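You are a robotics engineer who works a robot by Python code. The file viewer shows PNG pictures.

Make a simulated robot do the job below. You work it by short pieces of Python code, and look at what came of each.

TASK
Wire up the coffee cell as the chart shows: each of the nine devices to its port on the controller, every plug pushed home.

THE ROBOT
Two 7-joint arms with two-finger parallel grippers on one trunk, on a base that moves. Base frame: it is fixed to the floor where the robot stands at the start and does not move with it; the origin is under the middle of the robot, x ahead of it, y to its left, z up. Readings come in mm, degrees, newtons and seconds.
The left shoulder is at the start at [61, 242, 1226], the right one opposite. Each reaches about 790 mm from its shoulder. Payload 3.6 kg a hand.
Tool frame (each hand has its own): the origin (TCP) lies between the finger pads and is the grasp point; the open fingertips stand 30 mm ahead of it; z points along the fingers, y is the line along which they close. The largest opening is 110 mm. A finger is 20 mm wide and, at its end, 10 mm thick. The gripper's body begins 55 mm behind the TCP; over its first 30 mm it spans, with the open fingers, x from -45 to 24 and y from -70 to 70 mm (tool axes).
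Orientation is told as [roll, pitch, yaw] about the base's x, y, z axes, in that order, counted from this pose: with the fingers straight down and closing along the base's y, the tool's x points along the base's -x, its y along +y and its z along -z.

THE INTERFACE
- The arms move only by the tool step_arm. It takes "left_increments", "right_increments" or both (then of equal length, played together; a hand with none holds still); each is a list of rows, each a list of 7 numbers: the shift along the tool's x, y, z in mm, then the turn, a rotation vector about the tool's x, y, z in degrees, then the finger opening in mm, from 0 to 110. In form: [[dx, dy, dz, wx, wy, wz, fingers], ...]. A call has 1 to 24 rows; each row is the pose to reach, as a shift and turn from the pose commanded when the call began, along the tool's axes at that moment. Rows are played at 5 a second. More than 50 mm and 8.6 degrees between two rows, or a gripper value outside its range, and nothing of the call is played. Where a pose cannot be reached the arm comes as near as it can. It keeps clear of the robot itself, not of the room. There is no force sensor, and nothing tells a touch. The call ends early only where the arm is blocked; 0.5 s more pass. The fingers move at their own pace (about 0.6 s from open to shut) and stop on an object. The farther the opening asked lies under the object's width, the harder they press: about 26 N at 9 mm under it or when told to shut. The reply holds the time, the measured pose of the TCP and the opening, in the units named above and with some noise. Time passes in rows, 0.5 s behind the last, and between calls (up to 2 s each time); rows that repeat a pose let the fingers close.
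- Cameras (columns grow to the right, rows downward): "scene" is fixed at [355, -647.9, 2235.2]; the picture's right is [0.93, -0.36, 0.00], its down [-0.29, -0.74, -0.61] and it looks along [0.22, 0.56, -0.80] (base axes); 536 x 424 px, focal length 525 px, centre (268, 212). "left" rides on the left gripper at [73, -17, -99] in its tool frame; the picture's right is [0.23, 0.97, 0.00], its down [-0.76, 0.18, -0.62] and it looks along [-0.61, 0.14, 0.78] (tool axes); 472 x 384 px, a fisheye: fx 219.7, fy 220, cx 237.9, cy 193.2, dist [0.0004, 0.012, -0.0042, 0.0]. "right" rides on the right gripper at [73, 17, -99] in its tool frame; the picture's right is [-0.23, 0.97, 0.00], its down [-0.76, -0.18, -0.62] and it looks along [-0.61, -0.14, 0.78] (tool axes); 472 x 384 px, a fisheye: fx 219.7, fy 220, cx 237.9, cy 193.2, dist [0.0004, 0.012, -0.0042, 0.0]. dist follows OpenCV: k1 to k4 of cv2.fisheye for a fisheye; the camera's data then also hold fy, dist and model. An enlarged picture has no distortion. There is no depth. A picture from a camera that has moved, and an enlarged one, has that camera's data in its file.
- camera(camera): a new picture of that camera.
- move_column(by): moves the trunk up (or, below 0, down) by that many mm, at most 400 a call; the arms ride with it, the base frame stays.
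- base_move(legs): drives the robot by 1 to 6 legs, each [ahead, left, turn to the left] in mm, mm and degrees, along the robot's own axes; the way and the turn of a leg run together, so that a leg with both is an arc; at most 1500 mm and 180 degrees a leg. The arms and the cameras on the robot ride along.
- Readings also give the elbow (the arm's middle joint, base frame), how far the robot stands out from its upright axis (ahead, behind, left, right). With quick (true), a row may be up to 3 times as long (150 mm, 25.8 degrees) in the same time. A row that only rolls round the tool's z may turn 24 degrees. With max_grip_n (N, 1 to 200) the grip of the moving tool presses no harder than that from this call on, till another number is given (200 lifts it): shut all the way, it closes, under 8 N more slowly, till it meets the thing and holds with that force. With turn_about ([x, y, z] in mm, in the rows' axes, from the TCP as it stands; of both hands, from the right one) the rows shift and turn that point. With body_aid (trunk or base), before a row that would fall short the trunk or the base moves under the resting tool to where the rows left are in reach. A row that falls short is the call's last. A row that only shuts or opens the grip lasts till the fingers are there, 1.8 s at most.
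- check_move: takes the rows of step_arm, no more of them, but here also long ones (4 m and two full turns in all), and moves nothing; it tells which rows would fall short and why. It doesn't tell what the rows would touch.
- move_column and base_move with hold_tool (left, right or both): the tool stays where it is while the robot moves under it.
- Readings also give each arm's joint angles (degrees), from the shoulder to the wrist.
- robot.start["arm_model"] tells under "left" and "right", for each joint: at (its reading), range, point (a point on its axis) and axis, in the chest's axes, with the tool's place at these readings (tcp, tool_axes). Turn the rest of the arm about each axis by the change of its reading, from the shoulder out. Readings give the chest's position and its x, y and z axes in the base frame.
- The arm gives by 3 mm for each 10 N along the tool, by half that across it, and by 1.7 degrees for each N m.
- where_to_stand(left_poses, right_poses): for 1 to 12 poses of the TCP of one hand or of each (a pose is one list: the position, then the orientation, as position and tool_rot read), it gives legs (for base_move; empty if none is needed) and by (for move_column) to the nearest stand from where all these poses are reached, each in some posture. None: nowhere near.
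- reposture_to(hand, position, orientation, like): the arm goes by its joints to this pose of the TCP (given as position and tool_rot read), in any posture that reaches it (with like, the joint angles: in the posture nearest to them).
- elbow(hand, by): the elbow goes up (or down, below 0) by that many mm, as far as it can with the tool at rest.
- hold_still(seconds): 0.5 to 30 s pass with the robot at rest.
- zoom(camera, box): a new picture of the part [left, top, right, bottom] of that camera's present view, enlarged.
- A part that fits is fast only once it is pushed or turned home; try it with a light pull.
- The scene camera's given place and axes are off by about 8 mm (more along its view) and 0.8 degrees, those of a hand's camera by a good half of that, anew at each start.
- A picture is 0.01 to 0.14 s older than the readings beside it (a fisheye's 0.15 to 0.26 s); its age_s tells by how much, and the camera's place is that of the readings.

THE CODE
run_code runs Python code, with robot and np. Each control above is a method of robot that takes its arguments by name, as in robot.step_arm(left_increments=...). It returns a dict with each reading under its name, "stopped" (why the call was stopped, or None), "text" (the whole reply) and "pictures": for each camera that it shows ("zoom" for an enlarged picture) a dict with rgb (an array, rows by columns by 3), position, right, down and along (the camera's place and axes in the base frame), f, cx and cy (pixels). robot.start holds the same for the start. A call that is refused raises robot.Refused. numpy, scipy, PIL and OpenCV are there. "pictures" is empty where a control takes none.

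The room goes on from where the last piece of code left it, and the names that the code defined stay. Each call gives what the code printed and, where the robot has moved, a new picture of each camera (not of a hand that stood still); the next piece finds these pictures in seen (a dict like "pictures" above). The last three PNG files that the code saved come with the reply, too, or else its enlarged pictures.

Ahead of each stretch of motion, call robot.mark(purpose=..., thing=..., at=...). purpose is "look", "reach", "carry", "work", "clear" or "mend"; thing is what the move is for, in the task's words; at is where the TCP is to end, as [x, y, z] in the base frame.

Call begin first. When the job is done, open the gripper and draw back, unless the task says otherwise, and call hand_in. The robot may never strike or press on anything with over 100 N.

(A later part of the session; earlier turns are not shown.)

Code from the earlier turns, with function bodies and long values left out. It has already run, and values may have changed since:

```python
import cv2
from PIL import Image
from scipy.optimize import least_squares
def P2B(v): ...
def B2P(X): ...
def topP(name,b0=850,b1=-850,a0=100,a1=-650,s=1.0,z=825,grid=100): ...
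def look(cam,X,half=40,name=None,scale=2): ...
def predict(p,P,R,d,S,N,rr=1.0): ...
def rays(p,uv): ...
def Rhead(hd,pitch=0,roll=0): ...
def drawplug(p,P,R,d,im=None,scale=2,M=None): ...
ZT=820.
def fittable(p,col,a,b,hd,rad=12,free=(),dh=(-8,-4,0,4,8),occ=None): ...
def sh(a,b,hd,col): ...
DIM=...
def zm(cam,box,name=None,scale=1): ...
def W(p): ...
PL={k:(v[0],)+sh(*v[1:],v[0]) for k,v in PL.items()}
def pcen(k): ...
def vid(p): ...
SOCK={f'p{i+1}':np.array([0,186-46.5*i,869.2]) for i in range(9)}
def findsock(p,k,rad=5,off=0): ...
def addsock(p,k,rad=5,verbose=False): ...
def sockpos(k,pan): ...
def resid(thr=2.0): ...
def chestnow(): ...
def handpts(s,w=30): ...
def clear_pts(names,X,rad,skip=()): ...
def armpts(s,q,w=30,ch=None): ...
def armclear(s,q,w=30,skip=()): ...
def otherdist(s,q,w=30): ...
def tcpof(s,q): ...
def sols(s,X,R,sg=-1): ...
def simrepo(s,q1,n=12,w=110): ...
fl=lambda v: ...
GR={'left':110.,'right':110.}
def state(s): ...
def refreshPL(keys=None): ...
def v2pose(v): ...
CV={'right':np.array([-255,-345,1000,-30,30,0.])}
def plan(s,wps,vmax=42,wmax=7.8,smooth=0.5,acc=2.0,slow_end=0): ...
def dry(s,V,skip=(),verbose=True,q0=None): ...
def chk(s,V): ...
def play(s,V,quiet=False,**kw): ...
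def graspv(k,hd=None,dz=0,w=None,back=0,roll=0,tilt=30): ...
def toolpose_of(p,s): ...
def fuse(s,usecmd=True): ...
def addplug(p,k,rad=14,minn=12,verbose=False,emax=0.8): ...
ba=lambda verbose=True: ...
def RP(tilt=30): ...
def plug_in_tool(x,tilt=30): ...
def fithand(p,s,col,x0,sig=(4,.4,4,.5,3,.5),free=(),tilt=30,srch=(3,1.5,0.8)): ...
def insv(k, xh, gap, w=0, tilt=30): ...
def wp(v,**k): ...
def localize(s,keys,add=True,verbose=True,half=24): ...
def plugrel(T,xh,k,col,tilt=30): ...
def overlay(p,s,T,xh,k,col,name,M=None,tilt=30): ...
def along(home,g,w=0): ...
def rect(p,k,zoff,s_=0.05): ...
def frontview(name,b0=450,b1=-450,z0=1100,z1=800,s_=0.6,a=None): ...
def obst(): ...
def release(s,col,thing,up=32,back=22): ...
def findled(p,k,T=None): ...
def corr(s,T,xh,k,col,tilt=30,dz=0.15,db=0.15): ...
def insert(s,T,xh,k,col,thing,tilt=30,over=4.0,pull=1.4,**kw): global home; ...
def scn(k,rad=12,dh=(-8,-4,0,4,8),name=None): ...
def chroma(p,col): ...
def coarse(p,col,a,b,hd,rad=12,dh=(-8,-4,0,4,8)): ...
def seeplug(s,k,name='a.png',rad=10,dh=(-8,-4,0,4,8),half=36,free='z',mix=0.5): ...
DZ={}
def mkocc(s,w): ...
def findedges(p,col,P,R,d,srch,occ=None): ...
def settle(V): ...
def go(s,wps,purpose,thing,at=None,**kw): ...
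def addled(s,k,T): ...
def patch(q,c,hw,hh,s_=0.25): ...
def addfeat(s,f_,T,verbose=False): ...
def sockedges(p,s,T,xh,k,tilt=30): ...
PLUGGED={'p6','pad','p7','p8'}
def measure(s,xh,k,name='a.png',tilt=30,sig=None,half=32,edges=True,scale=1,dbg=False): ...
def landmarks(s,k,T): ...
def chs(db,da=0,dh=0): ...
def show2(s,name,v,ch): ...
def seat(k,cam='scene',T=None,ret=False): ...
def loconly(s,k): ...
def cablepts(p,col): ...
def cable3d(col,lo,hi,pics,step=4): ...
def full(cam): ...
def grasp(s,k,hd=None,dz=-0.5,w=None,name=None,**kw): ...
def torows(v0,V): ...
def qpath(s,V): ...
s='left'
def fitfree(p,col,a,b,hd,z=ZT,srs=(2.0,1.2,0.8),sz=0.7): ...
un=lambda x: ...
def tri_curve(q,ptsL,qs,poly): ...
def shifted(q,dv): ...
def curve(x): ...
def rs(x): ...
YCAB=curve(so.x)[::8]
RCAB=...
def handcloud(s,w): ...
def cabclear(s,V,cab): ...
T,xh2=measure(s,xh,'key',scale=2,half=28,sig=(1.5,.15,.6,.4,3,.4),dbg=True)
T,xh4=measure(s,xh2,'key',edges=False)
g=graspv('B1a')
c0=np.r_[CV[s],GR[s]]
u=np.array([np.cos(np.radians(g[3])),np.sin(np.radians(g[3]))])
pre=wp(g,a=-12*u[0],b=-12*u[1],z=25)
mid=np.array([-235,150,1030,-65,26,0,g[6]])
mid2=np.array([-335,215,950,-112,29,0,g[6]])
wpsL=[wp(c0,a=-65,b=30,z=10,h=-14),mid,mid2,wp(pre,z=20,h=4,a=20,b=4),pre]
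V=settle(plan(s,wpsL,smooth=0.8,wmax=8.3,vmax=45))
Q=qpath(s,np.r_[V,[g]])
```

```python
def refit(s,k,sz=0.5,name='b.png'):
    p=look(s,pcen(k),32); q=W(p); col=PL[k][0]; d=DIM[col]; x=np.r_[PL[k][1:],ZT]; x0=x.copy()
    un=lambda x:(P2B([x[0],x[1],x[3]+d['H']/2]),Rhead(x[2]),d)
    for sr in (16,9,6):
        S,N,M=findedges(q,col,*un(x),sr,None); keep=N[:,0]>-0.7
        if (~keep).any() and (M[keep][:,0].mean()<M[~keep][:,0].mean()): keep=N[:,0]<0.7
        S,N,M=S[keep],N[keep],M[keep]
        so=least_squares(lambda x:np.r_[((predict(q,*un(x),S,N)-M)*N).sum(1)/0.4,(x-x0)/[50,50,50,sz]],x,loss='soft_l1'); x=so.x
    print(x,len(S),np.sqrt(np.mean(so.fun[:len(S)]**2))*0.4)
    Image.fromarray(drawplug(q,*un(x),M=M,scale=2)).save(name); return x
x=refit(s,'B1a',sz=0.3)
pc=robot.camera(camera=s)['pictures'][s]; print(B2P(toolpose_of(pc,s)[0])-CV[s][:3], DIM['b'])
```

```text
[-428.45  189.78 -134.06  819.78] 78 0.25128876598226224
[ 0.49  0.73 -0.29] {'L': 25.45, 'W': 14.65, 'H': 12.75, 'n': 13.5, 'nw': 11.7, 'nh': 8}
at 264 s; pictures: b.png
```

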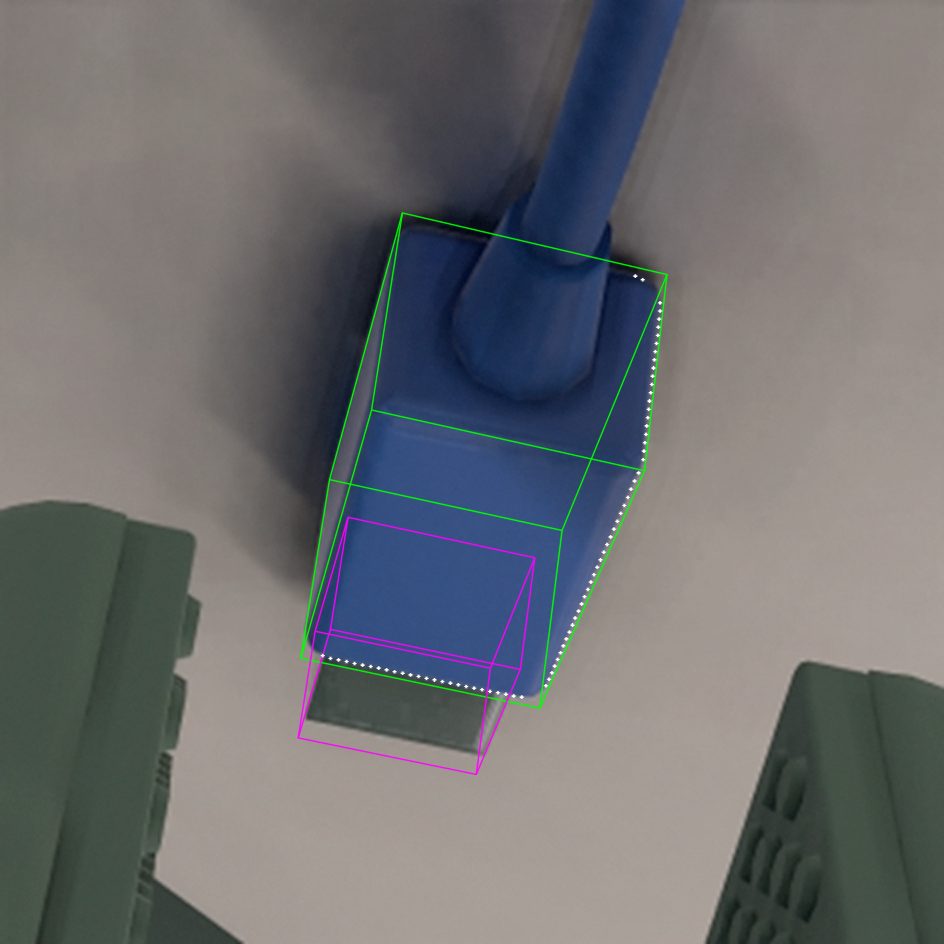

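```python
PL['B1a']=('b',-428.0,190.25,-134.0); DZ['B1a']=-0.6
xh,pg=grasp(s,'B1a',dz=-0.3,name='a.png')
xn=xh.copy(); xn[3:6]=0
tv=insv('arm',xn,24); c0=np.r_[CV[s],0]; print(tv,c0)
mid=np.array([-310,255,985,-90,26,0,0]); mid2=np.array([-215,285,1050,-40,27,0,0])
wpsL=[wp(c0,z=40,h=5,a=22,b=8),mid,mid2,wp(tv,a=-62,z=16,b=3,h=-8,t=-1),wp(tv,a=-20,z=4,h=-1),tv]
V=settle(plan(s,wpsL,smooth=0.8,wmax=8.3,vmax=45)); dry(s,V); Q=qpath(s,V); print(len(V))
for v,c,c2,qq in zip(V,cabclear(s,V,YCAB),cabclear(s,V,RCAB),Q): print(v[:5].round(0),c,c2,qq[5:].round(0))
```

```text
left t=265.7 P=[-409.35  210.89  854.  ] w=13.7 q=[  51   61  -58  140  123 -101  -32] chest z 1120.5 err(panel)=[-0.29  1.26  1.34] rot=[-0.14  0.17  0.25]
off [ 0.49  0.73 -0.29] x0 [ 27.96   0.   -25.61] fit [ 29.14  -0.   -25.85   0.15  -1.22  -0.26] (74, 0.129)
[ -62.51  277.03 1031.7     0.14   30.      0.      0.  ] [-409.07  209.63  852.66 -134.     30.      0.      0.  ]
rows 21 ikerr 0.2 margin 4 qend [  95   44  -66   99  100 -111   85] other 511 {'table': (8.6, 'tip', 0), 'devs': (29.6, 'tip', 20)}
21
[-404.  211.  861. -133.   30.] (208, 'cam') (135, 'b') [  53.   61.  -57.  140.  124. -101.  -31.    0.]
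[-391.  217.  883. -129.   30.] (205, 'cam') (132, 'body') [  56.   63.  -55.  140.  128. -101.  -28.    0.]
[-374.  224.  908. -122.   29.] (208, 'cam') (133, 'body') [  60.   65.  -53.  139.  132. -100.  -23.    0.]
[-358.  232.  928. -114.   28.] (202, 'body') (142, 'body') [ 63.  68. -51. 138. 133. -99. -18.   0.]
[-342.  239.  946. -106.   28.] (196, 'body') (141, 'b') [ 66.  69. -50. 138. 134. -98. -12.   0.]
[-327.  247.  965.  -98.   27.] (191, 'body') (137, 'tip') [ 69.  70. -49. 137. 135. -99.  -5.   0.]
[-311.  254.  981.  -91.   26.] (184, 'body') (134, 'tip') [ 73.  71. -49. 135. 136. -99.   2.   0.]
[-296.  259.  994.  -83.   26.] (177, 'body') (134, 'tip') [ 75.  71. -49. 134. 135. -99.   9.   0.]
[-281.  264. 1005.  -75.   26.] (172, 'body') (132, 'tip') [ 78.  71. -49. 132. 133. -99.  16.   0.]
[-266.  269. 1015.  -67.   26.] (168, 'body') (132, 'tip') [  80.   70.  -50.  131.  131. -100.   24.    0.]
[-251.  274. 1025.  -59.   27.] (161, 'tip') (130, 'tip') [  83.   69.  -51.  130.  129. -101.   32.    0.]
[-236.  278. 1035.  -51.   27.] (150, 'tip') (130, 'tip') [  86.   68.  -52.  128.  128. -103.   40.    0.]
[-220.  282. 1044.  -43.   27.] (136, 'tip') (129, 'tip') [  89.   66.  -54.  126.  125. -105.   49.    0.]
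[-201.  284. 1048.  -35.   27.] (121, 'tip') (121, 'tip') [  91.   64.  -56.  124.  122. -106.   57.    0.]
[-179.  283. 1049.  -27.   28.] (104, 'tip') (111, 'tip') [  93.   61.  -58.  121.  118. -108.   65.    0.]
[-157.  282. 1048.  -19.   28.] (90, 'tip') (99, 'tip') [  94.   58.  -60.  118.  114. -110.   73.    0.]
[-132.  280. 1046.  -12.   29.] (77, 'tip') (90, 'tip') [  96.   54.  -63.  114.  110. -111.   80.    0.]
[-100.  279. 1040.   -5.   29.] (65, 'tip') (82, 'tip') [  96.   49.  -65.  107.  105. -112.   84.    0.]
[ -72.  277. 1034.   -1.   30.] (62, 'b') (76, 'b') [  96.   45.  -66.  101.  101. -111.   85.    0.]
[ -64.  277. 1032.   -0.   30.] (63, 'b') (74, 'b') [  95.   44.  -66.   99.  100. -111.   85.    0.]
[ -63.  277. 1032.    0.   30.] (64, 'b') (74, 'b') [  95.   44.  -66.   99.  100. -111.   85.    0.]
at 266 s; pictures: scene, left, a.png
```

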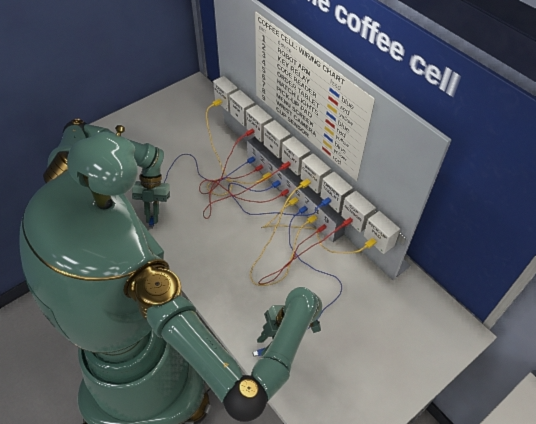

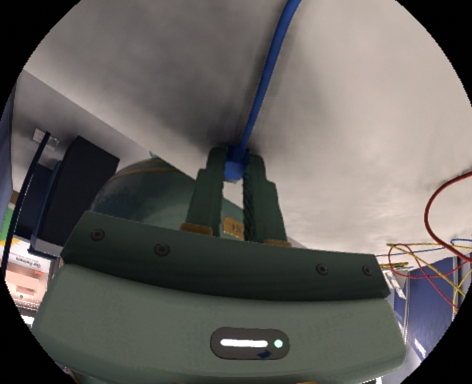

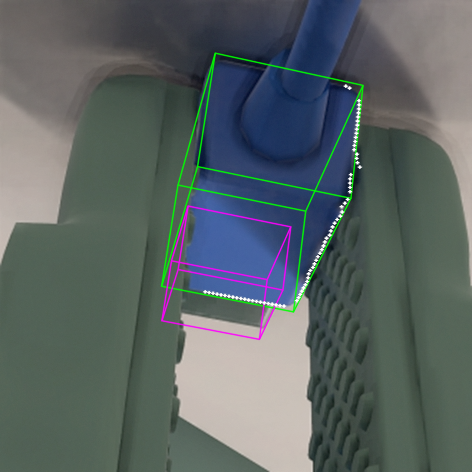

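```python
go(s,wpsL,'carry','blue plug to ROBOT ARM',smooth=0.8)
robot.hold_still(seconds=0.5)
T,xh2=measure(s,xh,'arm',scale=2,half=30,sig=(1.5,.15,.6,.4,3,.4),dbg=True)
```

```text
rows 21 ikerr 0.2 margin 4 qend [  95   44  -66   99  100 -111   85] other 511 {'table': (8.6, 'tip', 0), 'devs': (29.6, 'tip', 20)}
left t=270.3 P=[ -61.25  278.2  1028.8 ] w=13.8 q=[  96   44  -66   98  100 -110   84] chest z 1120.5 err(panel)=[ 1.26  1.17 -2.9 ] rot=[ 0.08  0.03 -0.19]
no edges [ 0.39  0.45 -1.39]
{'menu': [1.1, -0.3], 'led_code': [-1.0, -0.2], 'led_arm': [-2.1, -0.2], 'led_hatch': [-3.4, -0.2], 'd1': [-1.4, -0.5], 'd2': [-2.4, -0.2]}
loc 6 marks 13 edges rms 1.06 true-cmd [ 0.48  0.98 -1.4 ] sd [0.24 0.24 0.18]
 hand [ 28.08  -0.27 -25.48  -0.1    0.01  -0.6 ] (96, 0.113) 
 shoulder [-24.67   0.69  -1.12] tip [-11.17   0.51  -1.17] ang [ 0.    0.21 -0.75]
at 271 s; pictures: scene, left, a.png
```

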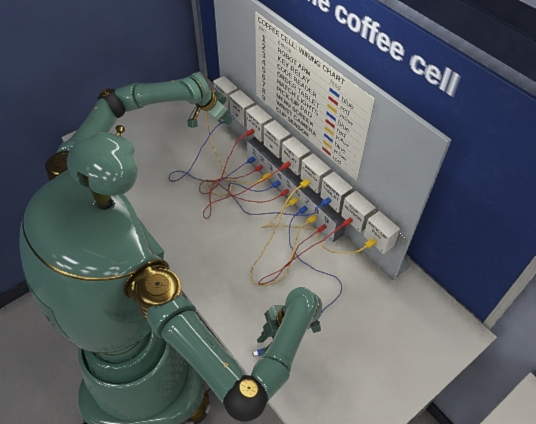

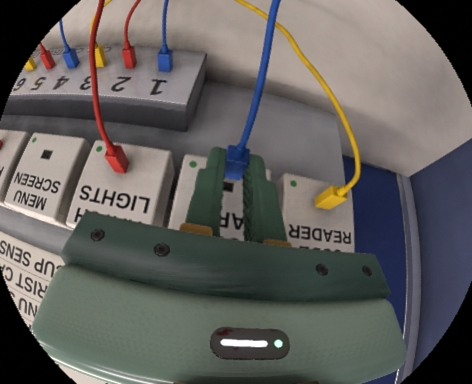

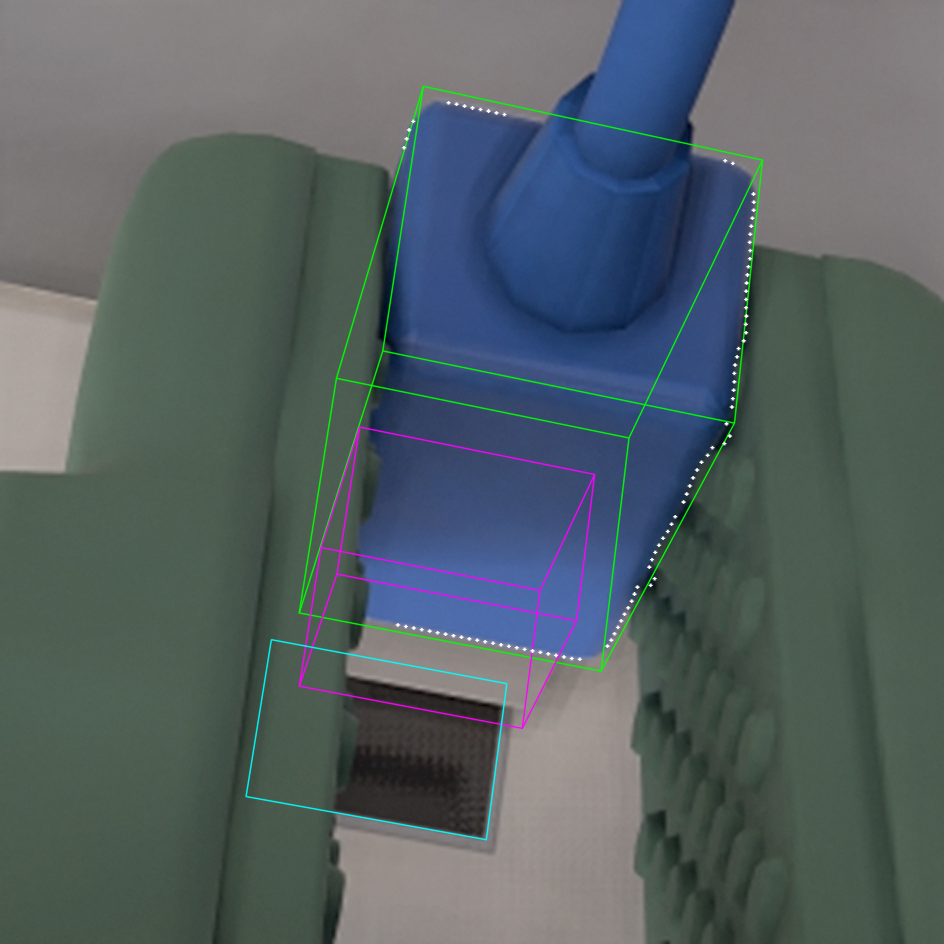

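```python
xh2[4]+=0.4
insert(s,T,xh2,'arm','b','blue plug into ROBOT ARM, then a light pull',db=0.05,dz=0.2,over=4.5,pull=1.5)
T,xh4=measure(s,xh2,'arm',edges=False)
```

```text
left t=274.0 P=[ -37.33  276.79 1031.1 ] w=13.7 q=[  96   41  -66   92   97 -108   81] chest z 1119.2 err(panel)=[ 2.28  0.62 -1.62] rot=[ 0.14  0.15 -0.26]
loc 7 marks 0 edges rms 0.99 true-cmd [ 2.12  0.31 -1.  ] sd [0.19 0.2  0.17]
 hand [ 27.96  -0.23 -25.68  -0.01   0.66  -0.31] (91, 0.061) 
 shoulder [-0.08 -0.44  0.29] tip [13.42 -0.39  0.17] ang [0.33 0.49 0.2 ]
at 274 s; pictures: scene, left, a.png
```

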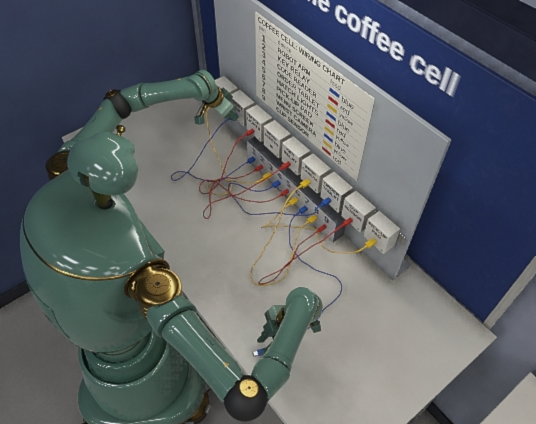

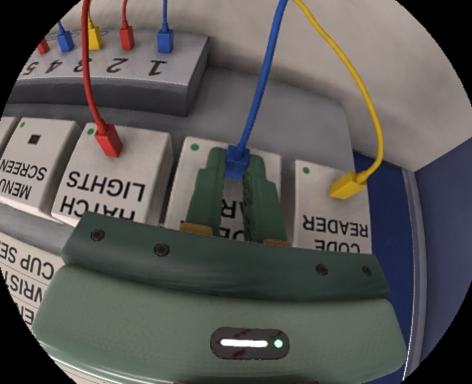

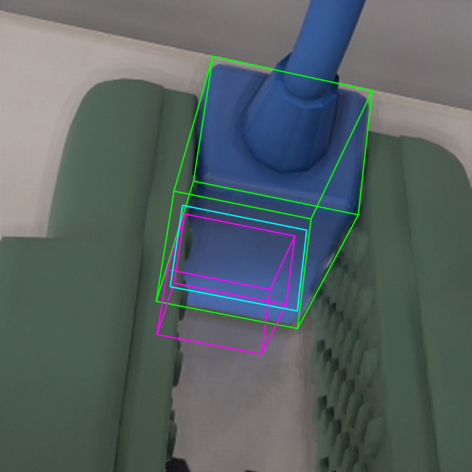

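```python
PLUGGED.add('arm')
w=DIM['b']['W']+11; c0=np.r_[CV[s],w]; GRs=GR[s]; GR[s]=w
rest=np.array([-240,400,1080,-20,28,0,60])
V=np.r_[[c0],plan(s,[wp(c0,z=34,a=-24),wp(c0,z=48,a=-85,b=25,h=-4,w=10),rest],smooth=0.7,wmax=8.3,vmax=40,acc=1.5)]; GR[s]=GRs
dry(s,V); print(V.round(0)); print(chk(s,V)['text'])
robot.mark(purpose='clear',thing='blue plug at ROBOT ARM',at=fl(P2B(V[-1][:3]))); play(s,V); fuse(s)
topP('b.png',b0=600,b1=-500,a0=50,a1=-550,s=1.0)
s='right'
robot.camera(camera=s)
PL['B3b']=seeplug(s,'B3b',half=32)
```

```text
rows 9 ikerr 0.3 margin 19 qend [  94   85  -54  125  130 -106   54] other 589 {'devs': (6.4, 'tip', 0), 'board': (52.9, 'tip', 0)}
[[ -40.  276. 1033.    1.   31.   -0.   26.]
 [ -48.  277. 1042.    1.   31.   -0.   26.]
 [ -74.  282. 1064.   -0.   31.   -0.   28.]
 [-107.  296. 1076.   -2.   31.   -0.   33.]
 [-140.  316. 1080.   -6.   30.   -0.   39.]
 [-171.  341. 1080.  -10.   30.   -0.   46.]
 [-202.  367. 1080.  -14.   29.   -0.   52.]
 [-230.  391. 1080.  -19.   28.   -0.   58.]
 [-240.  400. 1080.  -20.   28.    0.   60.]]
every row is in reach
left t=276.8 P=[-241.02  401.7  1078.3 ] w=60.4 q=[  95   86  -55  125  129 -105   53] chest z 1120.2 err(panel)=[-1.02  1.7  -1.7 ] rot=[-0.01 -0.2   0.  ]
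B3b [-423.3  -365.32  159.22  820.27] (151, 0.31014648521700594) 173 -> [-422.88 -365.54]
at 277 s; pictures: scene, left, b.png, a.png
```

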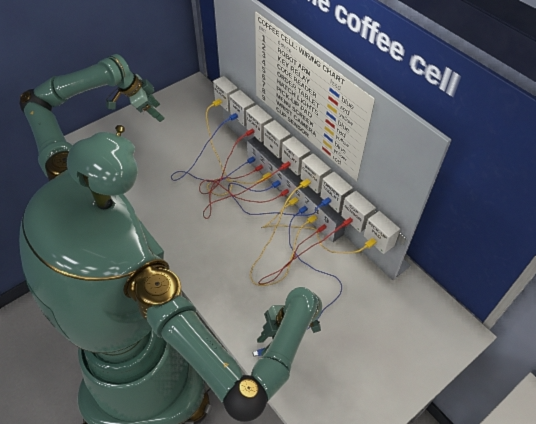

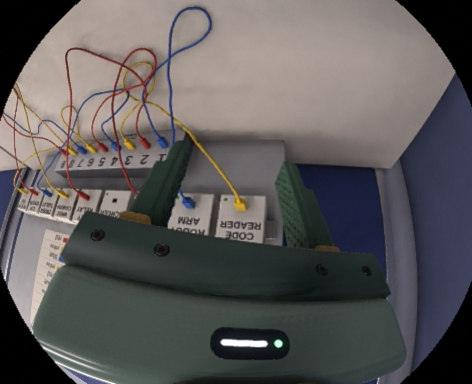

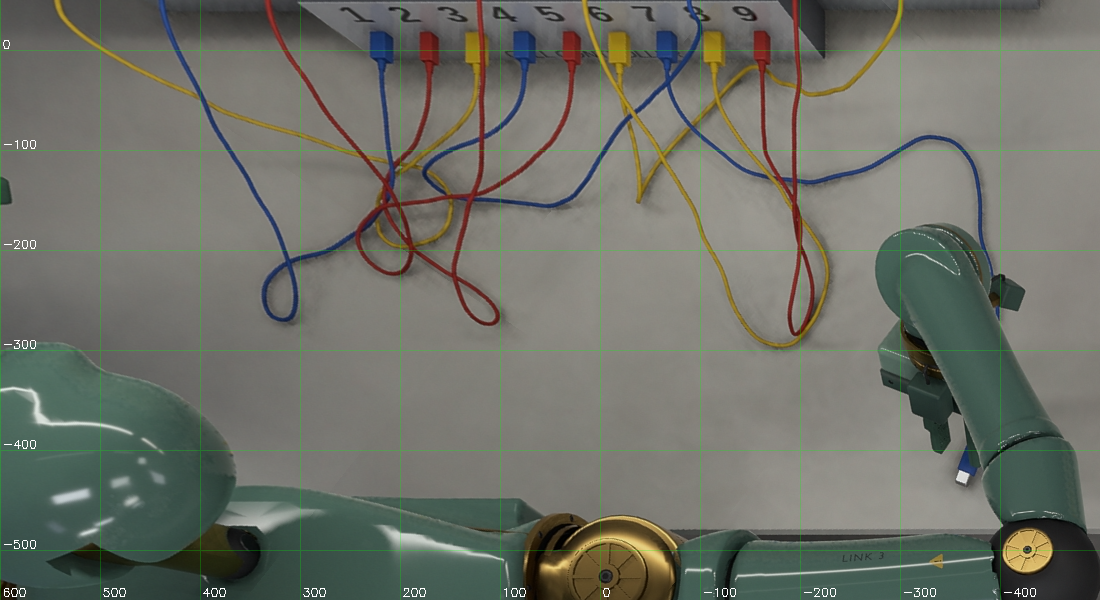

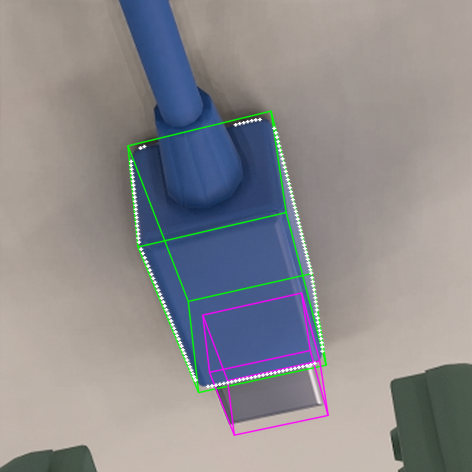

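```python
g=graspv('B3b'); xn=np.array([28,0,-25.6,0,0,0.]); tv=insv('menu',xn,24); print(tv)
def carry_wps(c0,tv):
    return [wp(c0,z=45,h=-8,a=8,t=-3),np.array([-345,-320,965,112,20,0,0]),np.array([-290,-180,1035,60,21,0,0]),np.array([-215,-10,1058,22,27,0,0]),wp(tv,a=-62,z=16,b=-14,h=5),wp(tv,a=-20,z=4,h=1),tv]
V=settle(plan(s,[np.r_[g[:6],0]]+carry_wps(np.r_[g[:6],0],tv),smooth=0.8,wmax=8.45,vmax=46)); V=np.r_[V,[wp(tv,a=28)]]; dry(s,V); Q=qpath(s,V); print(len(V)); print(Q.round(0))
print(chk(s,V[::2] if len(V)%2 else V[1::2])['text'])
```

```text
[ -60.93   92.97 1031.45    0.14   30.      0.      0.  ]
rows 26 ikerr 0.3 margin 9 qend [117  -5 -98  58 107 -91  92] other 229 {'table': (27.0, 'tip', 1), 'devs': (0.0, 'tip', 25), 'board': (46.5, 'tip', 25)}
26
[[-396. -376.  879.  158.   30.   98.   92. -100.  120.  146. -120.  -90.    0.]
 [-393. -375.  879.  156.   29.   98.   92.  -99.  120.  145. -118.  -89.    0.]
 [-386. -370.  896.  149.   27.   99.   94.  -97.  121.  147. -118.  -83.    0.]
 [-378. -361.  914.  141.   25.  101.   94.  -95.  122.  149. -117.  -75.    0.]
 [-369. -350.  929.  133.   24.  103.   95.  -93.  123.  150. -115.  -66.    0.]
 [-360. -339.  942.  125.   22.  104.   94.  -91.  125.  149. -113.  -57.    0.]
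 [-351. -326.  956.  117.   21.  105.   94.  -89.  126.  149. -111.  -48.    0.]
 [-342. -310.  969.  109.   20.  106.   92.  -87.  128.  148. -108.  -38.    0.]
 [-333. -290.  980.  101.   20.  107.   90.  -86.  130.  146. -105.  -27.    0.]
 [-324. -268.  991.   93.   20.  109.   87.  -85.  132.  144. -102.  -15.    0.]
 [-316. -245. 1002.   84.   21.  110.   84.  -84.  133.  142.  -99.   -3.    0.]
 [-307. -223. 1013.   76.   21.  112.   80.  -83.  135.  139.  -97.   10.    0.]
 [-298. -200. 1024.   68.   21.  114.   75.  -83.  135.  136.  -95.   23.    0.]
 [-287. -174. 1033.   60.   21.  116.   69.  -84.  135.  132.  -94.   37.    0.]
 [-273. -141. 1040.   52.   22.  118.   61.  -85.  135.  127.  -92.   51.    0.]
 [-257. -106. 1045.   43.   24.  120.   53.  -87.  132.  122.  -91.   66.    0.]
 [-241.  -69. 1050.   35.   25.  123.   44.  -90.  129.  118.  -91.   79.    0.]
 [-223.  -33. 1054.   27.   26.  125.   35.  -92.  124.  115.  -91.   91.    0.]
 [-200.    1. 1055.   20.   27.  126.   26.  -95.  116.  113.  -92.   99.    0.]
 [-171.   32. 1053.   14.   28.  126.   18.  -96.  107.  111.  -92.  104.    0.]
 [-138.   61. 1048.    8.   29.  125.   10.  -98.   95.  110.  -92.  106.    0.]
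 [-101.   82. 1041.    4.   30.  122.    4.  -99.   82.  109.  -92.  105.    0.]
 [ -71.   91. 1034.    1.   30.  120.   -1.  -99.   72.  108.  -92.  101.    0.]
 [ -62.   93. 1032.    0.   30.  119.   -2.  -99.   69.  108.  -92.  100.    0.]
 [ -61.   93. 1031.    0.   30.  119.   -2.  -99.   68.  108.  -92.  100.    0.]
 [ -33.   93. 1031.    0.   30.  117.   -5.  -98.   58.  107.  -91.   92.    0.]]
every row is in reach
at 277 s; pictures: scene
```

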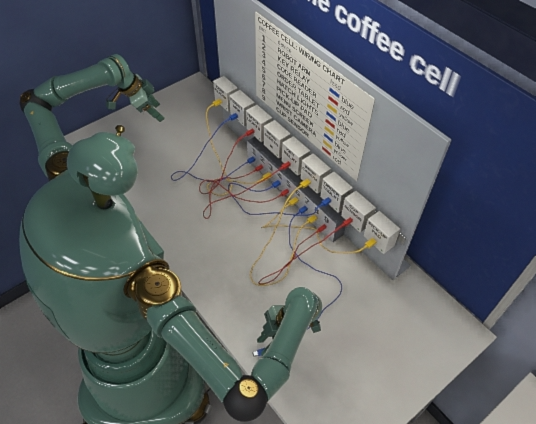

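```python
g=graspv('B3b')
robot.mark(purpose='reach',thing='blue plug for MENU SCREEN',at=fl(P2B(g[:3])))
xh,pg=grasp(s,'B3b',dz=-0.4,name='a.png')
xn=xh.copy(); xn[3:6]=0
tv=insv('menu',xn,24); c0=np.r_[CV[s],0]; wpsR=carry_wps(c0,tv)
V=settle(plan(s,wpsR,smooth=0.8,wmax=8.45,vmax=46)); dry(s,V); print(len(V),tv)
```

```text
right t=278.3 P=[-395.43 -377.26  853.5 ] w=14.0 q=[  95   90 -102  117  141 -114  -96] chest z 1120.2 err(panel)=[ 0.23 -0.22  0.6 ] rot=[0.18 0.09 0.18]
off [-1.08  1.57 -0.39] x0 [ 27.96   0.   -25.51] fit [ 29.16   0.2  -25.13   1.09  -0.72  -0.25] (87, 0.072)
rows 24 ikerr 0.2 margin 9 qend [119  -2 -99  69 108 -92 100] other 229 {'table': (10.1, 'tip', 0), 'devs': (29.2, 'tip', 23)}
24 [ -62.09   92.77 1030.97    0.14   30.      0.      0.  ]
at 278 s; pictures: scene, right, a.png
```

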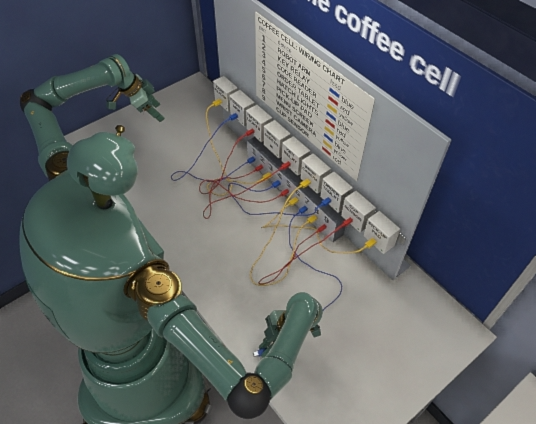

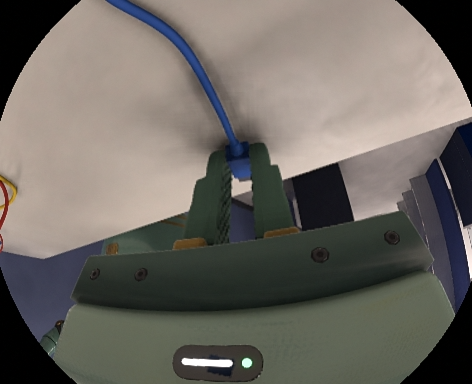

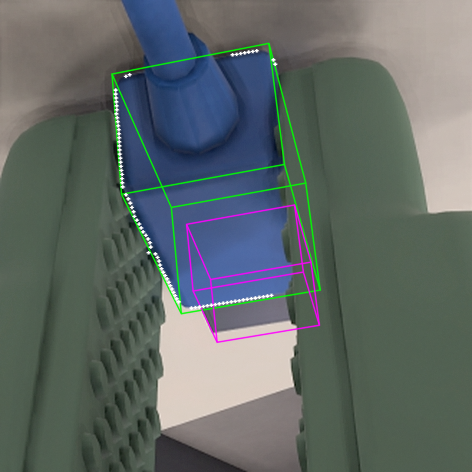

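```python
go(s,wpsR,'carry','blue plug to MENU SCREEN',smooth=0.8,wmax=8.45,vmax=46)
robot.hold_still(seconds=0.5)
T,xh2=measure(s,xh,'menu',scale=2,half=30,sig=(1.5,.15,.6,.4,3,.4),dbg=True)
topP('b.png',b0=500,b1=-500,a0=50,a1=-550,s=1.0)
```

```text
rows 24 ikerr 0.2 margin 9 qend [119  -2 -99  69 108 -92 100] other 229 {'table': (10.1, 'tip', 0), 'devs': (29.2, 'tip', 23)}
right t=283.7 P=[ -60.42   92.44 1030.2 ] w=14.0 q=[ 119   -2 -100   69  108  -91  100] chest z 1120.3 err(panel)=[ 1.67 -0.33 -0.77] rot=[0.25 0.08 0.01]
no edges [ 0.75 -0.13 -0.7 ]
{'led_arm': [0.4, 0.1], 'led_hatch': [-1.0, 0.1], 'd1': [-0.7, -0.4], 'd2': [-0.9, 0.2], 'd3': [-1.0, -0.0], 'd4': [-0.5, -0.2], 'd5': [-0.0, -0.8], 'd6': [0.6, -0.7]}
loc 8 marks 13 edges rms 0.5 true-cmd [ 1.07  0.24 -0.51] sd [0.26 0.12 0.11]
 hand [ 29.29   0.22 -25.41   0.28  -0.62   0.62] (97, 0.125) 
 shoulder [-22.89   0.31  -0.89] tip [-9.39  0.47 -0.78] ang [ 0.38 -0.44  0.64]
at 284 s; pictures: scene, right, a.png, b.png
```

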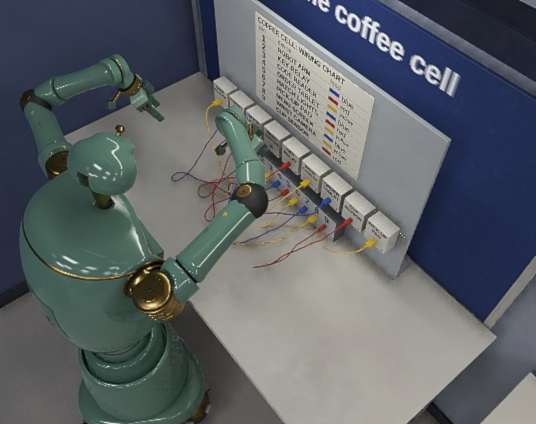

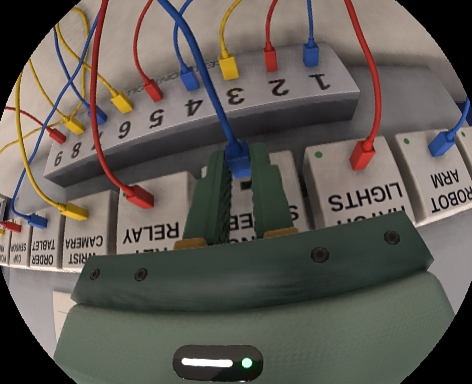

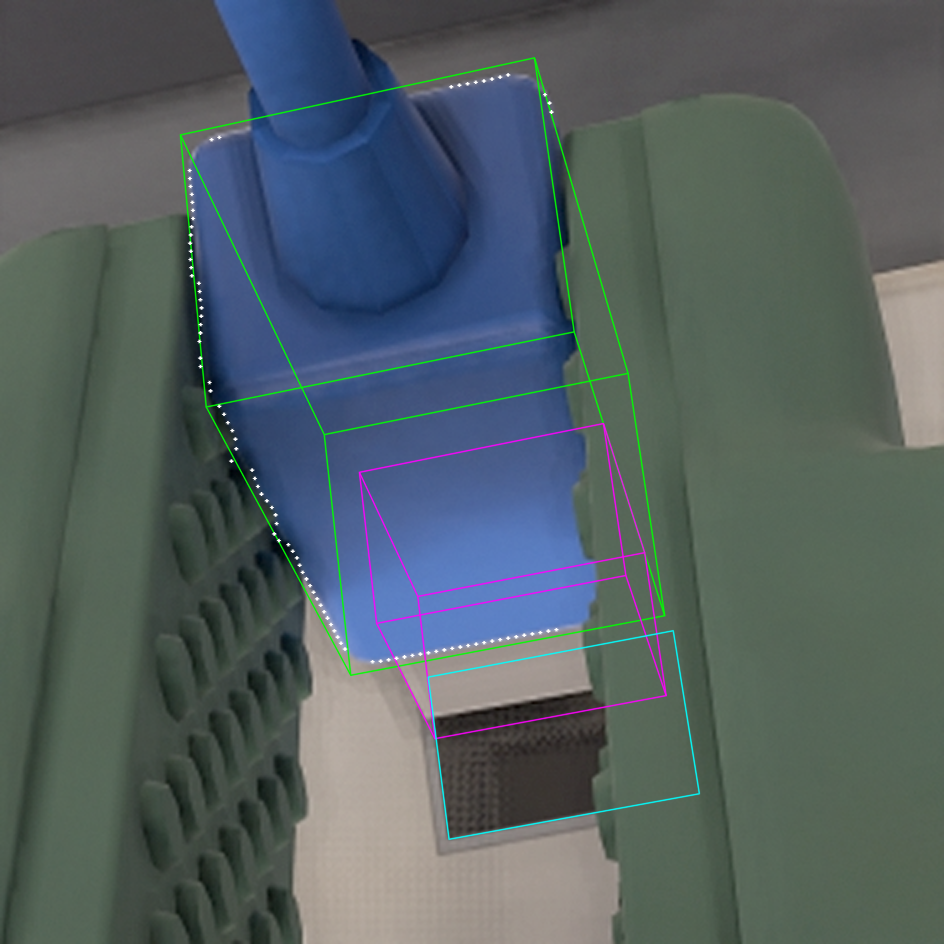

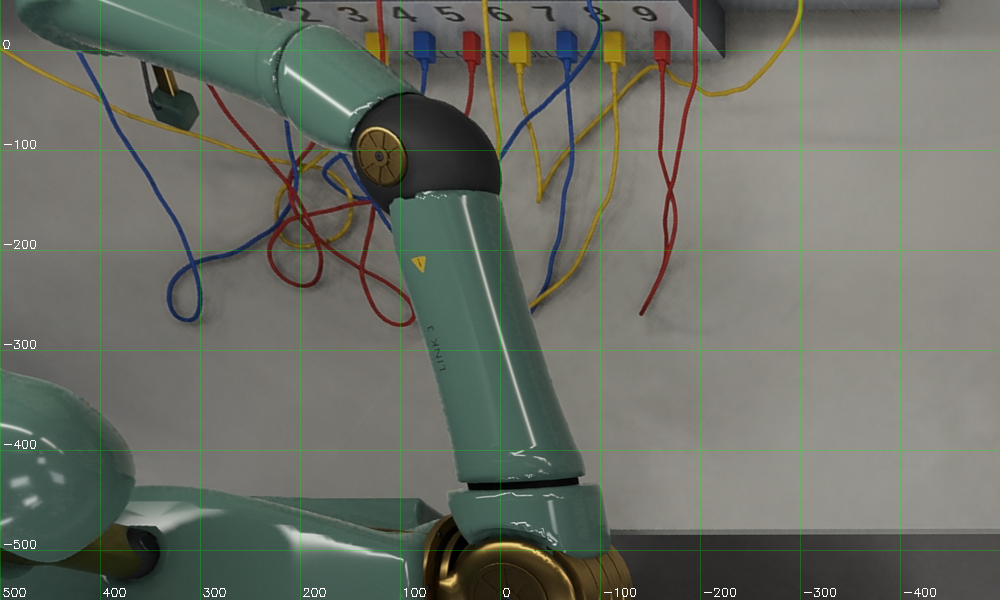

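```python
xh2[4]+=0.5
insert(s,T,xh2,'menu','b','blue plug into MENU SCREEN, then a light pull',db=0.05,dz=0.25,over=4.5,pull=1.5)
T,xh4=measure(s,xh2,'menu',edges=False)
```

```text
right t=287.4 P=[ -38.48   93.09 1030.6 ] w=13.9 q=[117  -4 -99  61 107 -91  95] chest z 1120.1 err(panel)=[ 2.25  0.27 -1.48] rot=[0.19 0.01 0.06]
loc 10 marks 0 edges rms 0.56 true-cmd [ 2.28  0.02 -0.66] sd [0.21 0.16 0.12]
 hand [ 29.39   0.13 -25.49   0.19  -0.68   0.36] (93, 0.07) 
 shoulder [-0.14 -0.33  0.07] tip [13.36 -0.34  0.22] ang [ 0.04 -0.64 -0.05]
at 287 s; pictures: scene, right, a.png
```

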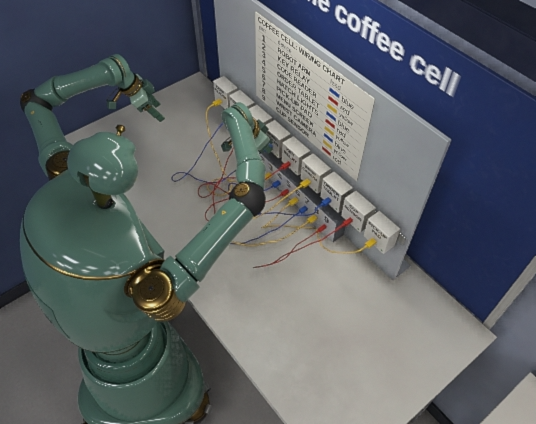

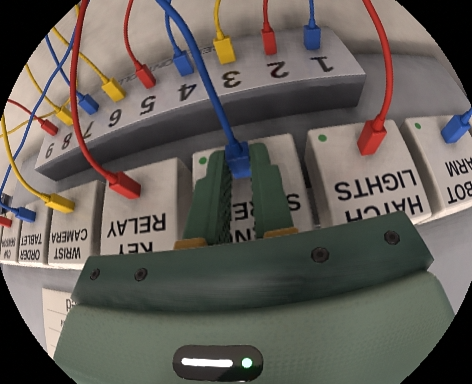

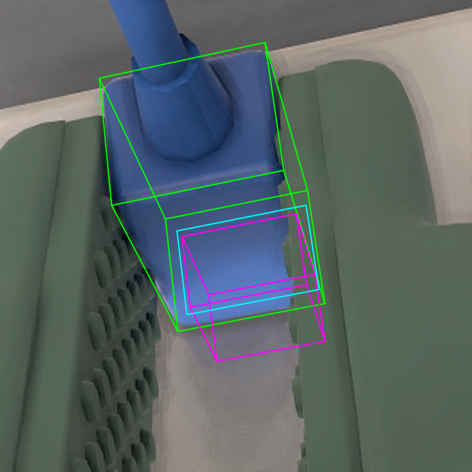

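```python
PLUGGED.add('menu'); print(sorted(PLUGGED),len(PLUGGED))
for k in ['p%d'%i for i in range(1,10)]+['arm','hatch','key','wrist','order','cup']:
    seat(k,cam='right',T=T)
ims=[cv2.resize(look('right',P2B(SOCK[k]-[12,0,0]),30)['rgb'][::-1,::-1].copy(),(380,380)) for k in ('p1','p3','p5','p7','p8','p9','hatch','key','wrist')]
Image.fromarray(np.vstack([np.hstack(ims[i:i+3]) for i in (0,3,6)])).save('a.png')
```

```text
['arm', 'code', 'cup', 'hatch', 'key', 'menu', 'order', 'p1', 'p2', 'p3', 'p4', 'p5', 'p6', 'p7', 'p8', 'p9', 'pad', 'wrist'] 18
p1    right  gap  0.28 [-0.38  0.05 -0.84 -0.17 -0.09] 106 / 120 rms 0.38
p2    right  gap  0.23 [-0.34  0.05 -0.12 -0.72  0.26] 117 / 130 rms 0.61
p3    right  gap  0.11 [-0.63 -0.05 -0.77 -0.39 -0.28] 140 / 156 rms 0.69
p4    right  gap  0.79 [-0.27  0.77 -0.29 -0.46  0.13] 117 / 132 rms 0.39
p5    right  gap  0.50 [-0.43  0.11  0.89  0.82 -0.1 ] 107 / 124 rms 0.32
p6    right  gap  0.32 [-0.29 -0.03 -0.38 -0.41 -0.1 ] 112 / 128 rms 0.49
p7    right  gap  0.35 [-0.23  0.02  1.54 -1.49  0.95] 87 / 99 rms 0.67
p8    right  gap  0.47 [-0.09  0.27  0.02 -3.63  5.63] 61 / 97 rms 2.38
p9    right  gap  0.45 [-0.48  0.12  2.13  0.29 -0.27] 68 / 76 rms 0.45
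arm   right  gap  0.08 [ 0.03  0.28 -1.07  0.4  -0.48] 55 / 62 rms 0.43
hatch right  gap -0.45 [-0.02 -0.1   0.1  -0.81 -0.19] 141 / 176 rms 0.18
key   right  gap  0.41 [-0.52  0.11  0.11 -0.32 -0.09] 147 / 179 rms 0.25
wrist right  gap  0.88 [-0.09  0.36 -0.37  0.14 -0.51] 121 / 145 rms 0.49
order right  gap  0.68 [-0.03  0.26  0.43  0.39 -1.04] 81 / 91 rms 0.52
cup   right  gap  0.69 [-0.03  0.29  0.12  0.22 -1.01] 79 / 95 rms 0.69
at 287 s; pictures: a.png
```

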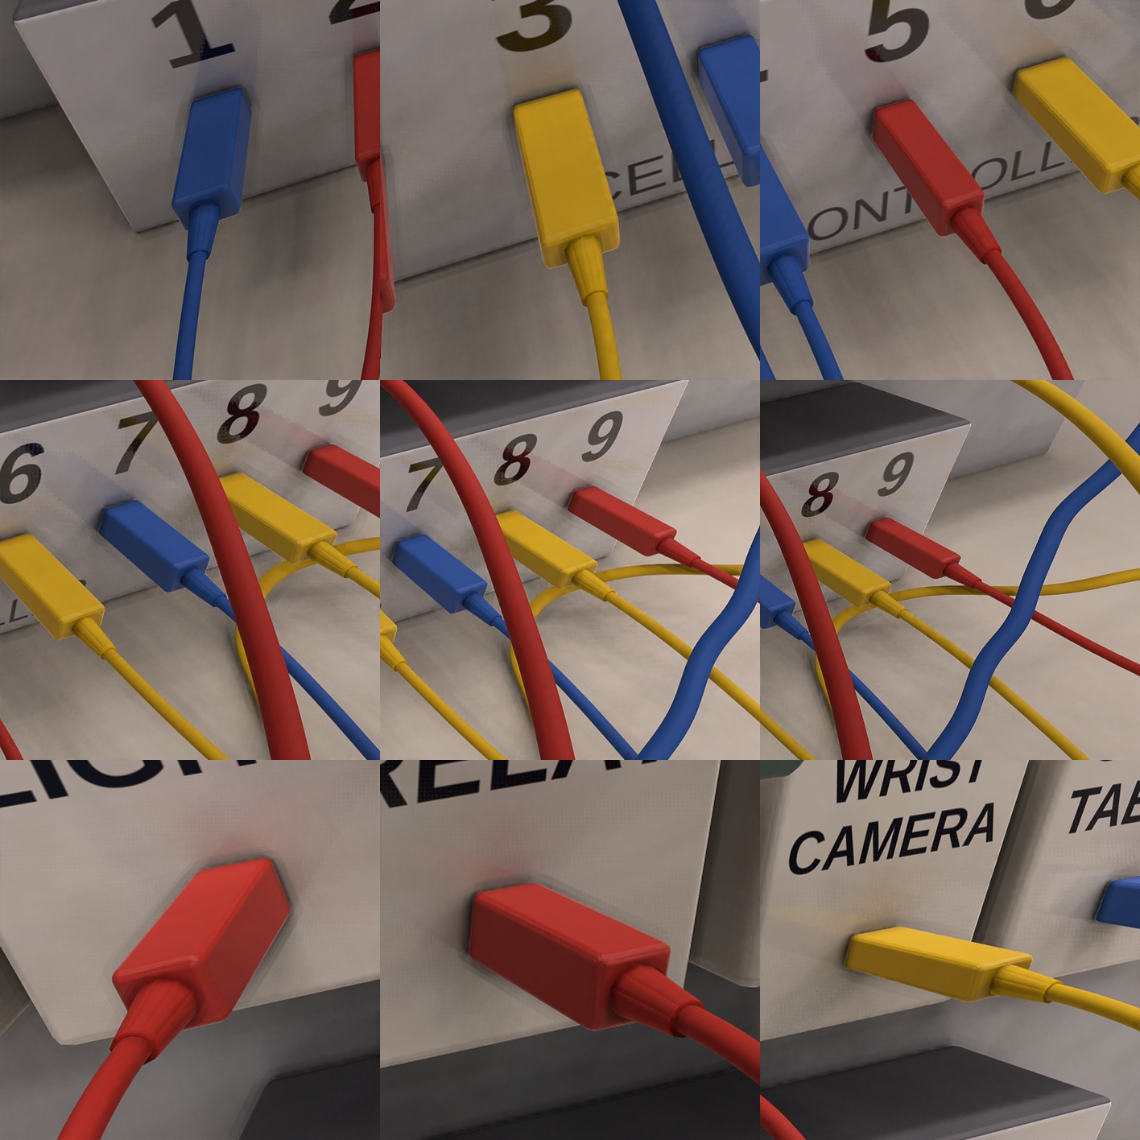

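```python
w=DIM['b']['W']+11; c0=np.r_[CV[s],w]; GRs=GR[s]; GR[s]=w
rest=np.array([-250,-280,1085,20,28,0,60])
V=np.r_[[c0],plan(s,[wp(c0,z=34,a=-24),wp(c0,z=50,a=-90,b=-45,h=4,w=6),rest],smooth=0.7,wmax=8.3,vmax=42,acc=1.5)]; GR[s]=GRs
dry(s,V); t_=chk(s,V)['text']; print(t_); assert 'every row' in t_
robot.mark(purpose='clear',thing='blue plug at MENU SCREEN',at=fl(P2B(V[-1][:3]))); play(s,V); fuse(s)
for k in SOCK: seat(k)
p=look('scene',P2B([-110,0,920]),135); Image.fromarray(p['rgb']).resize((1072,848),Image.LANCZOS).save('a.png')
topP('b.png',b0=600,b1=-400,a0=120,a1=-400,s=0.8,grid=0)
```

```text
rows 14 ikerr 0.3 margin 13 qend [ 130   82  -89  130  129 -102   62] other 234 {'devs': (7.8, 'tip', 0), 'board': (54.3, 'tip', 0)}
every row is in reach
right t=291.3 P=[-248.81 -278.93 1082.5 ] w=59.9 q=[ 129   81  -88  130  128 -101   63] chest z 1120.5 err(panel)=[ 1.19  1.07 -2.5 ] rot=[ 0.19 -0.11 -0.15]
p1    scene  gap -0.01 [ 0.02  0.01 -0.03  0.66  1.06] 24 / 32 rms 1.79
p2    scene  gap  0.20 [ 0.   -0.    3.7   1.09  1.29] 27 / 30 rms 0.69
p3    scene  gap -0.07 [-0.09 -0.05  0.02  0.07  0.4 ] 30 / 36 rms 0.56
p4    scene  gap  0.07 [-0.03 -0.03  0.24  0.22  0.66] 29 / 34 rms 0.68
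p5    scene  gap  0.25 [ 0.01 -0.    1.53  1.31  0.85] 27 / 30 rms 0.63
p6    scene  gap  0.19 [ 0.09  0.03 -0.36  0.92  1.04] 32 / 38 rms 0.75
p7    scene  gap  0.19 [0.11 0.04 0.31 0.3  0.45] 29 / 34 rms 0.58
p8    scene  gap  0.10 [0.27 0.05 0.25 2.1  1.22] 33 / 38 rms 1.2
p9    scene  gap  0.11 [0.05 0.02 0.61 1.03 0.33] 30 / 34 rms 0.59
code  scene  gap  0.03 [-0.1  -0.11 -1.9  -0.45  0.63] 31 / 36 rms 0.91
arm   scene  gap -0.00 [ 0.04  0.03 -0.85  0.64  0.01] 27 / 32 rms 0.97
hatch scene  gap  0.04 [0.01 0.   3.43 0.7  0.97] 28 / 32 rms 0.82
menu  scene  gap  0.16 [0.05 0.03 0.14 0.   0.4 ] 32 / 36 rms 0.71
key   scene  gap  0.13 [ 0.02  0.01 -0.11  0.61  0.52] 31 / 36 rms 0.79
wrist scene  gap -0.06 [-0.07 -0.04  0.07  1.06  0.72] 34 / 40 rms 0.91
order scene  gap  0.17 [ 0.2   0.05 -0.72  0.28 -0.53] 31 / 36 rms 0.6
cup   scene  gap  0.15 [ 0.05  0.02 -0.52  0.89  0.19] 32 / 36 rms 0.63
pad   scene  gap  0.16 [-0.12 -0.04  0.56  2.04  0.52] 37 / 43 rms 0.57
at 291 s; pictures: scene, right, a.png, b.png
```

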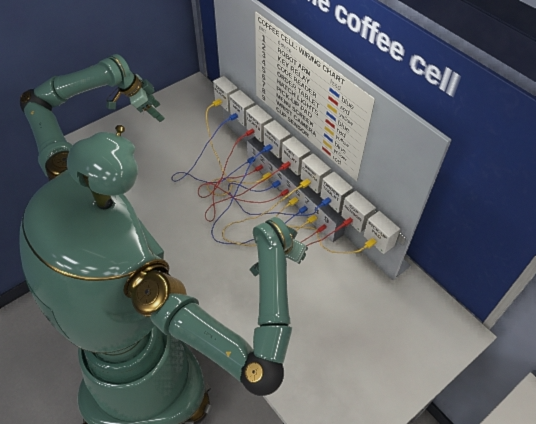

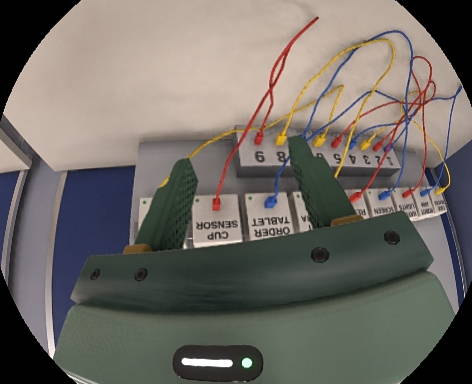

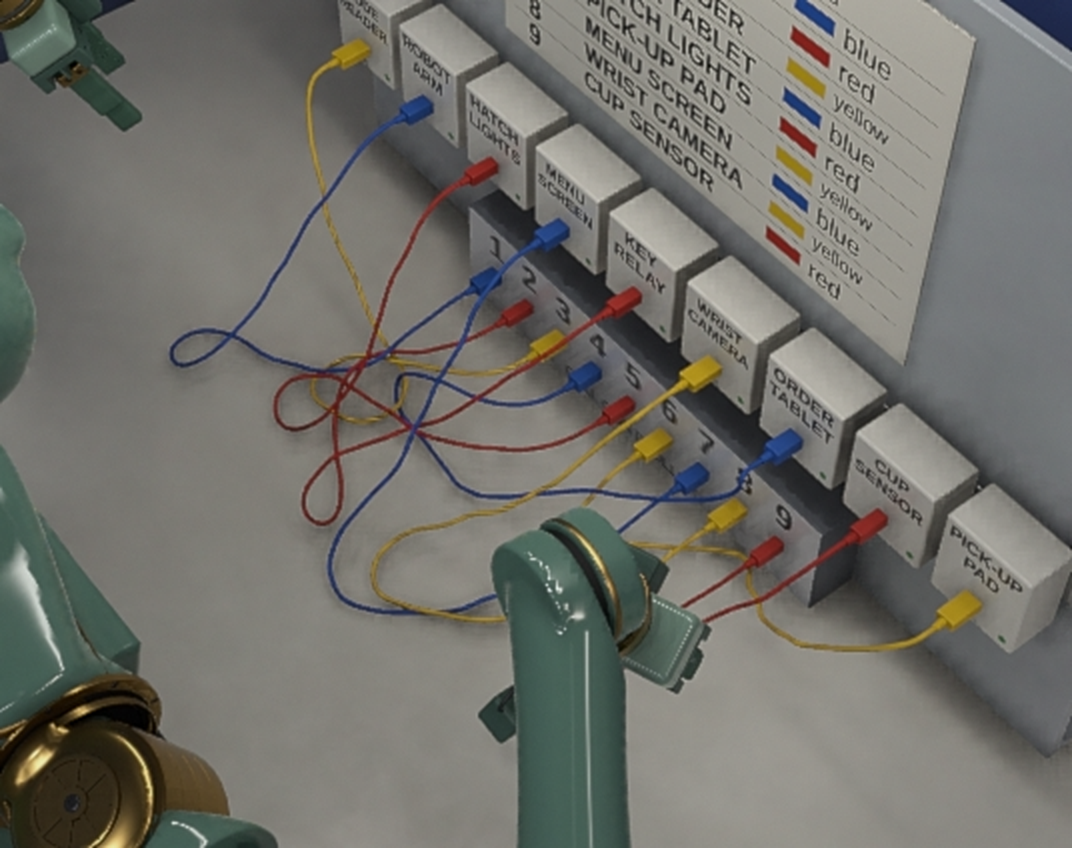

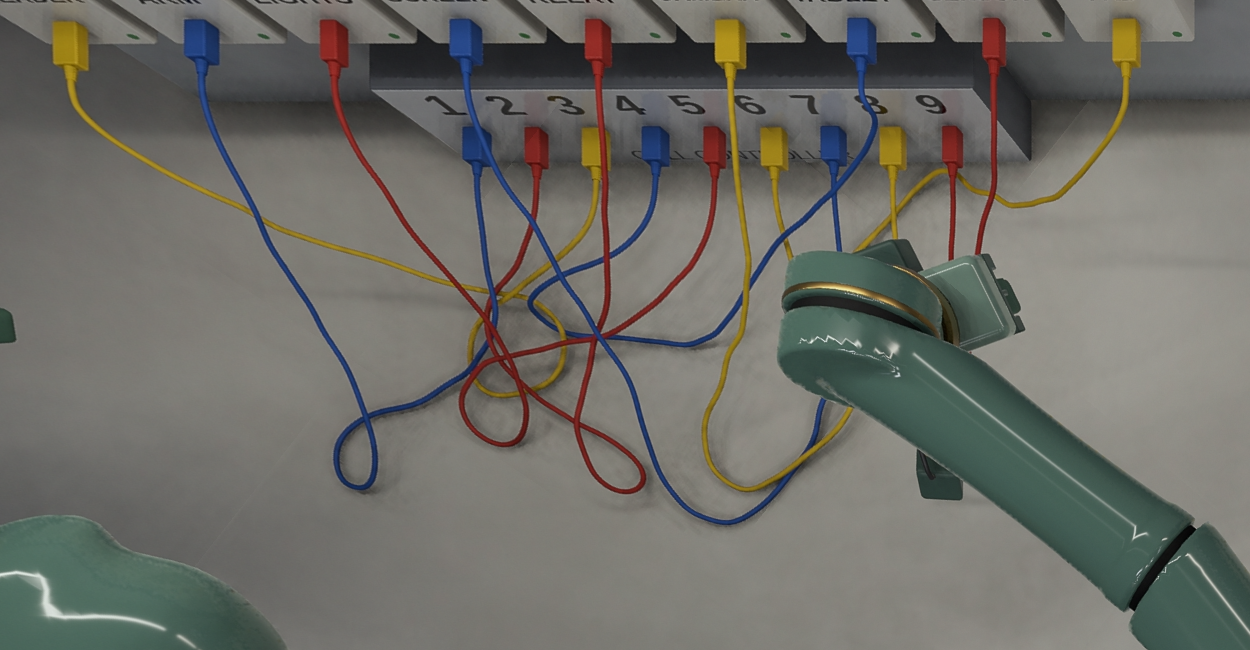

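Request:
hand_in()

```text
Handed in.
```

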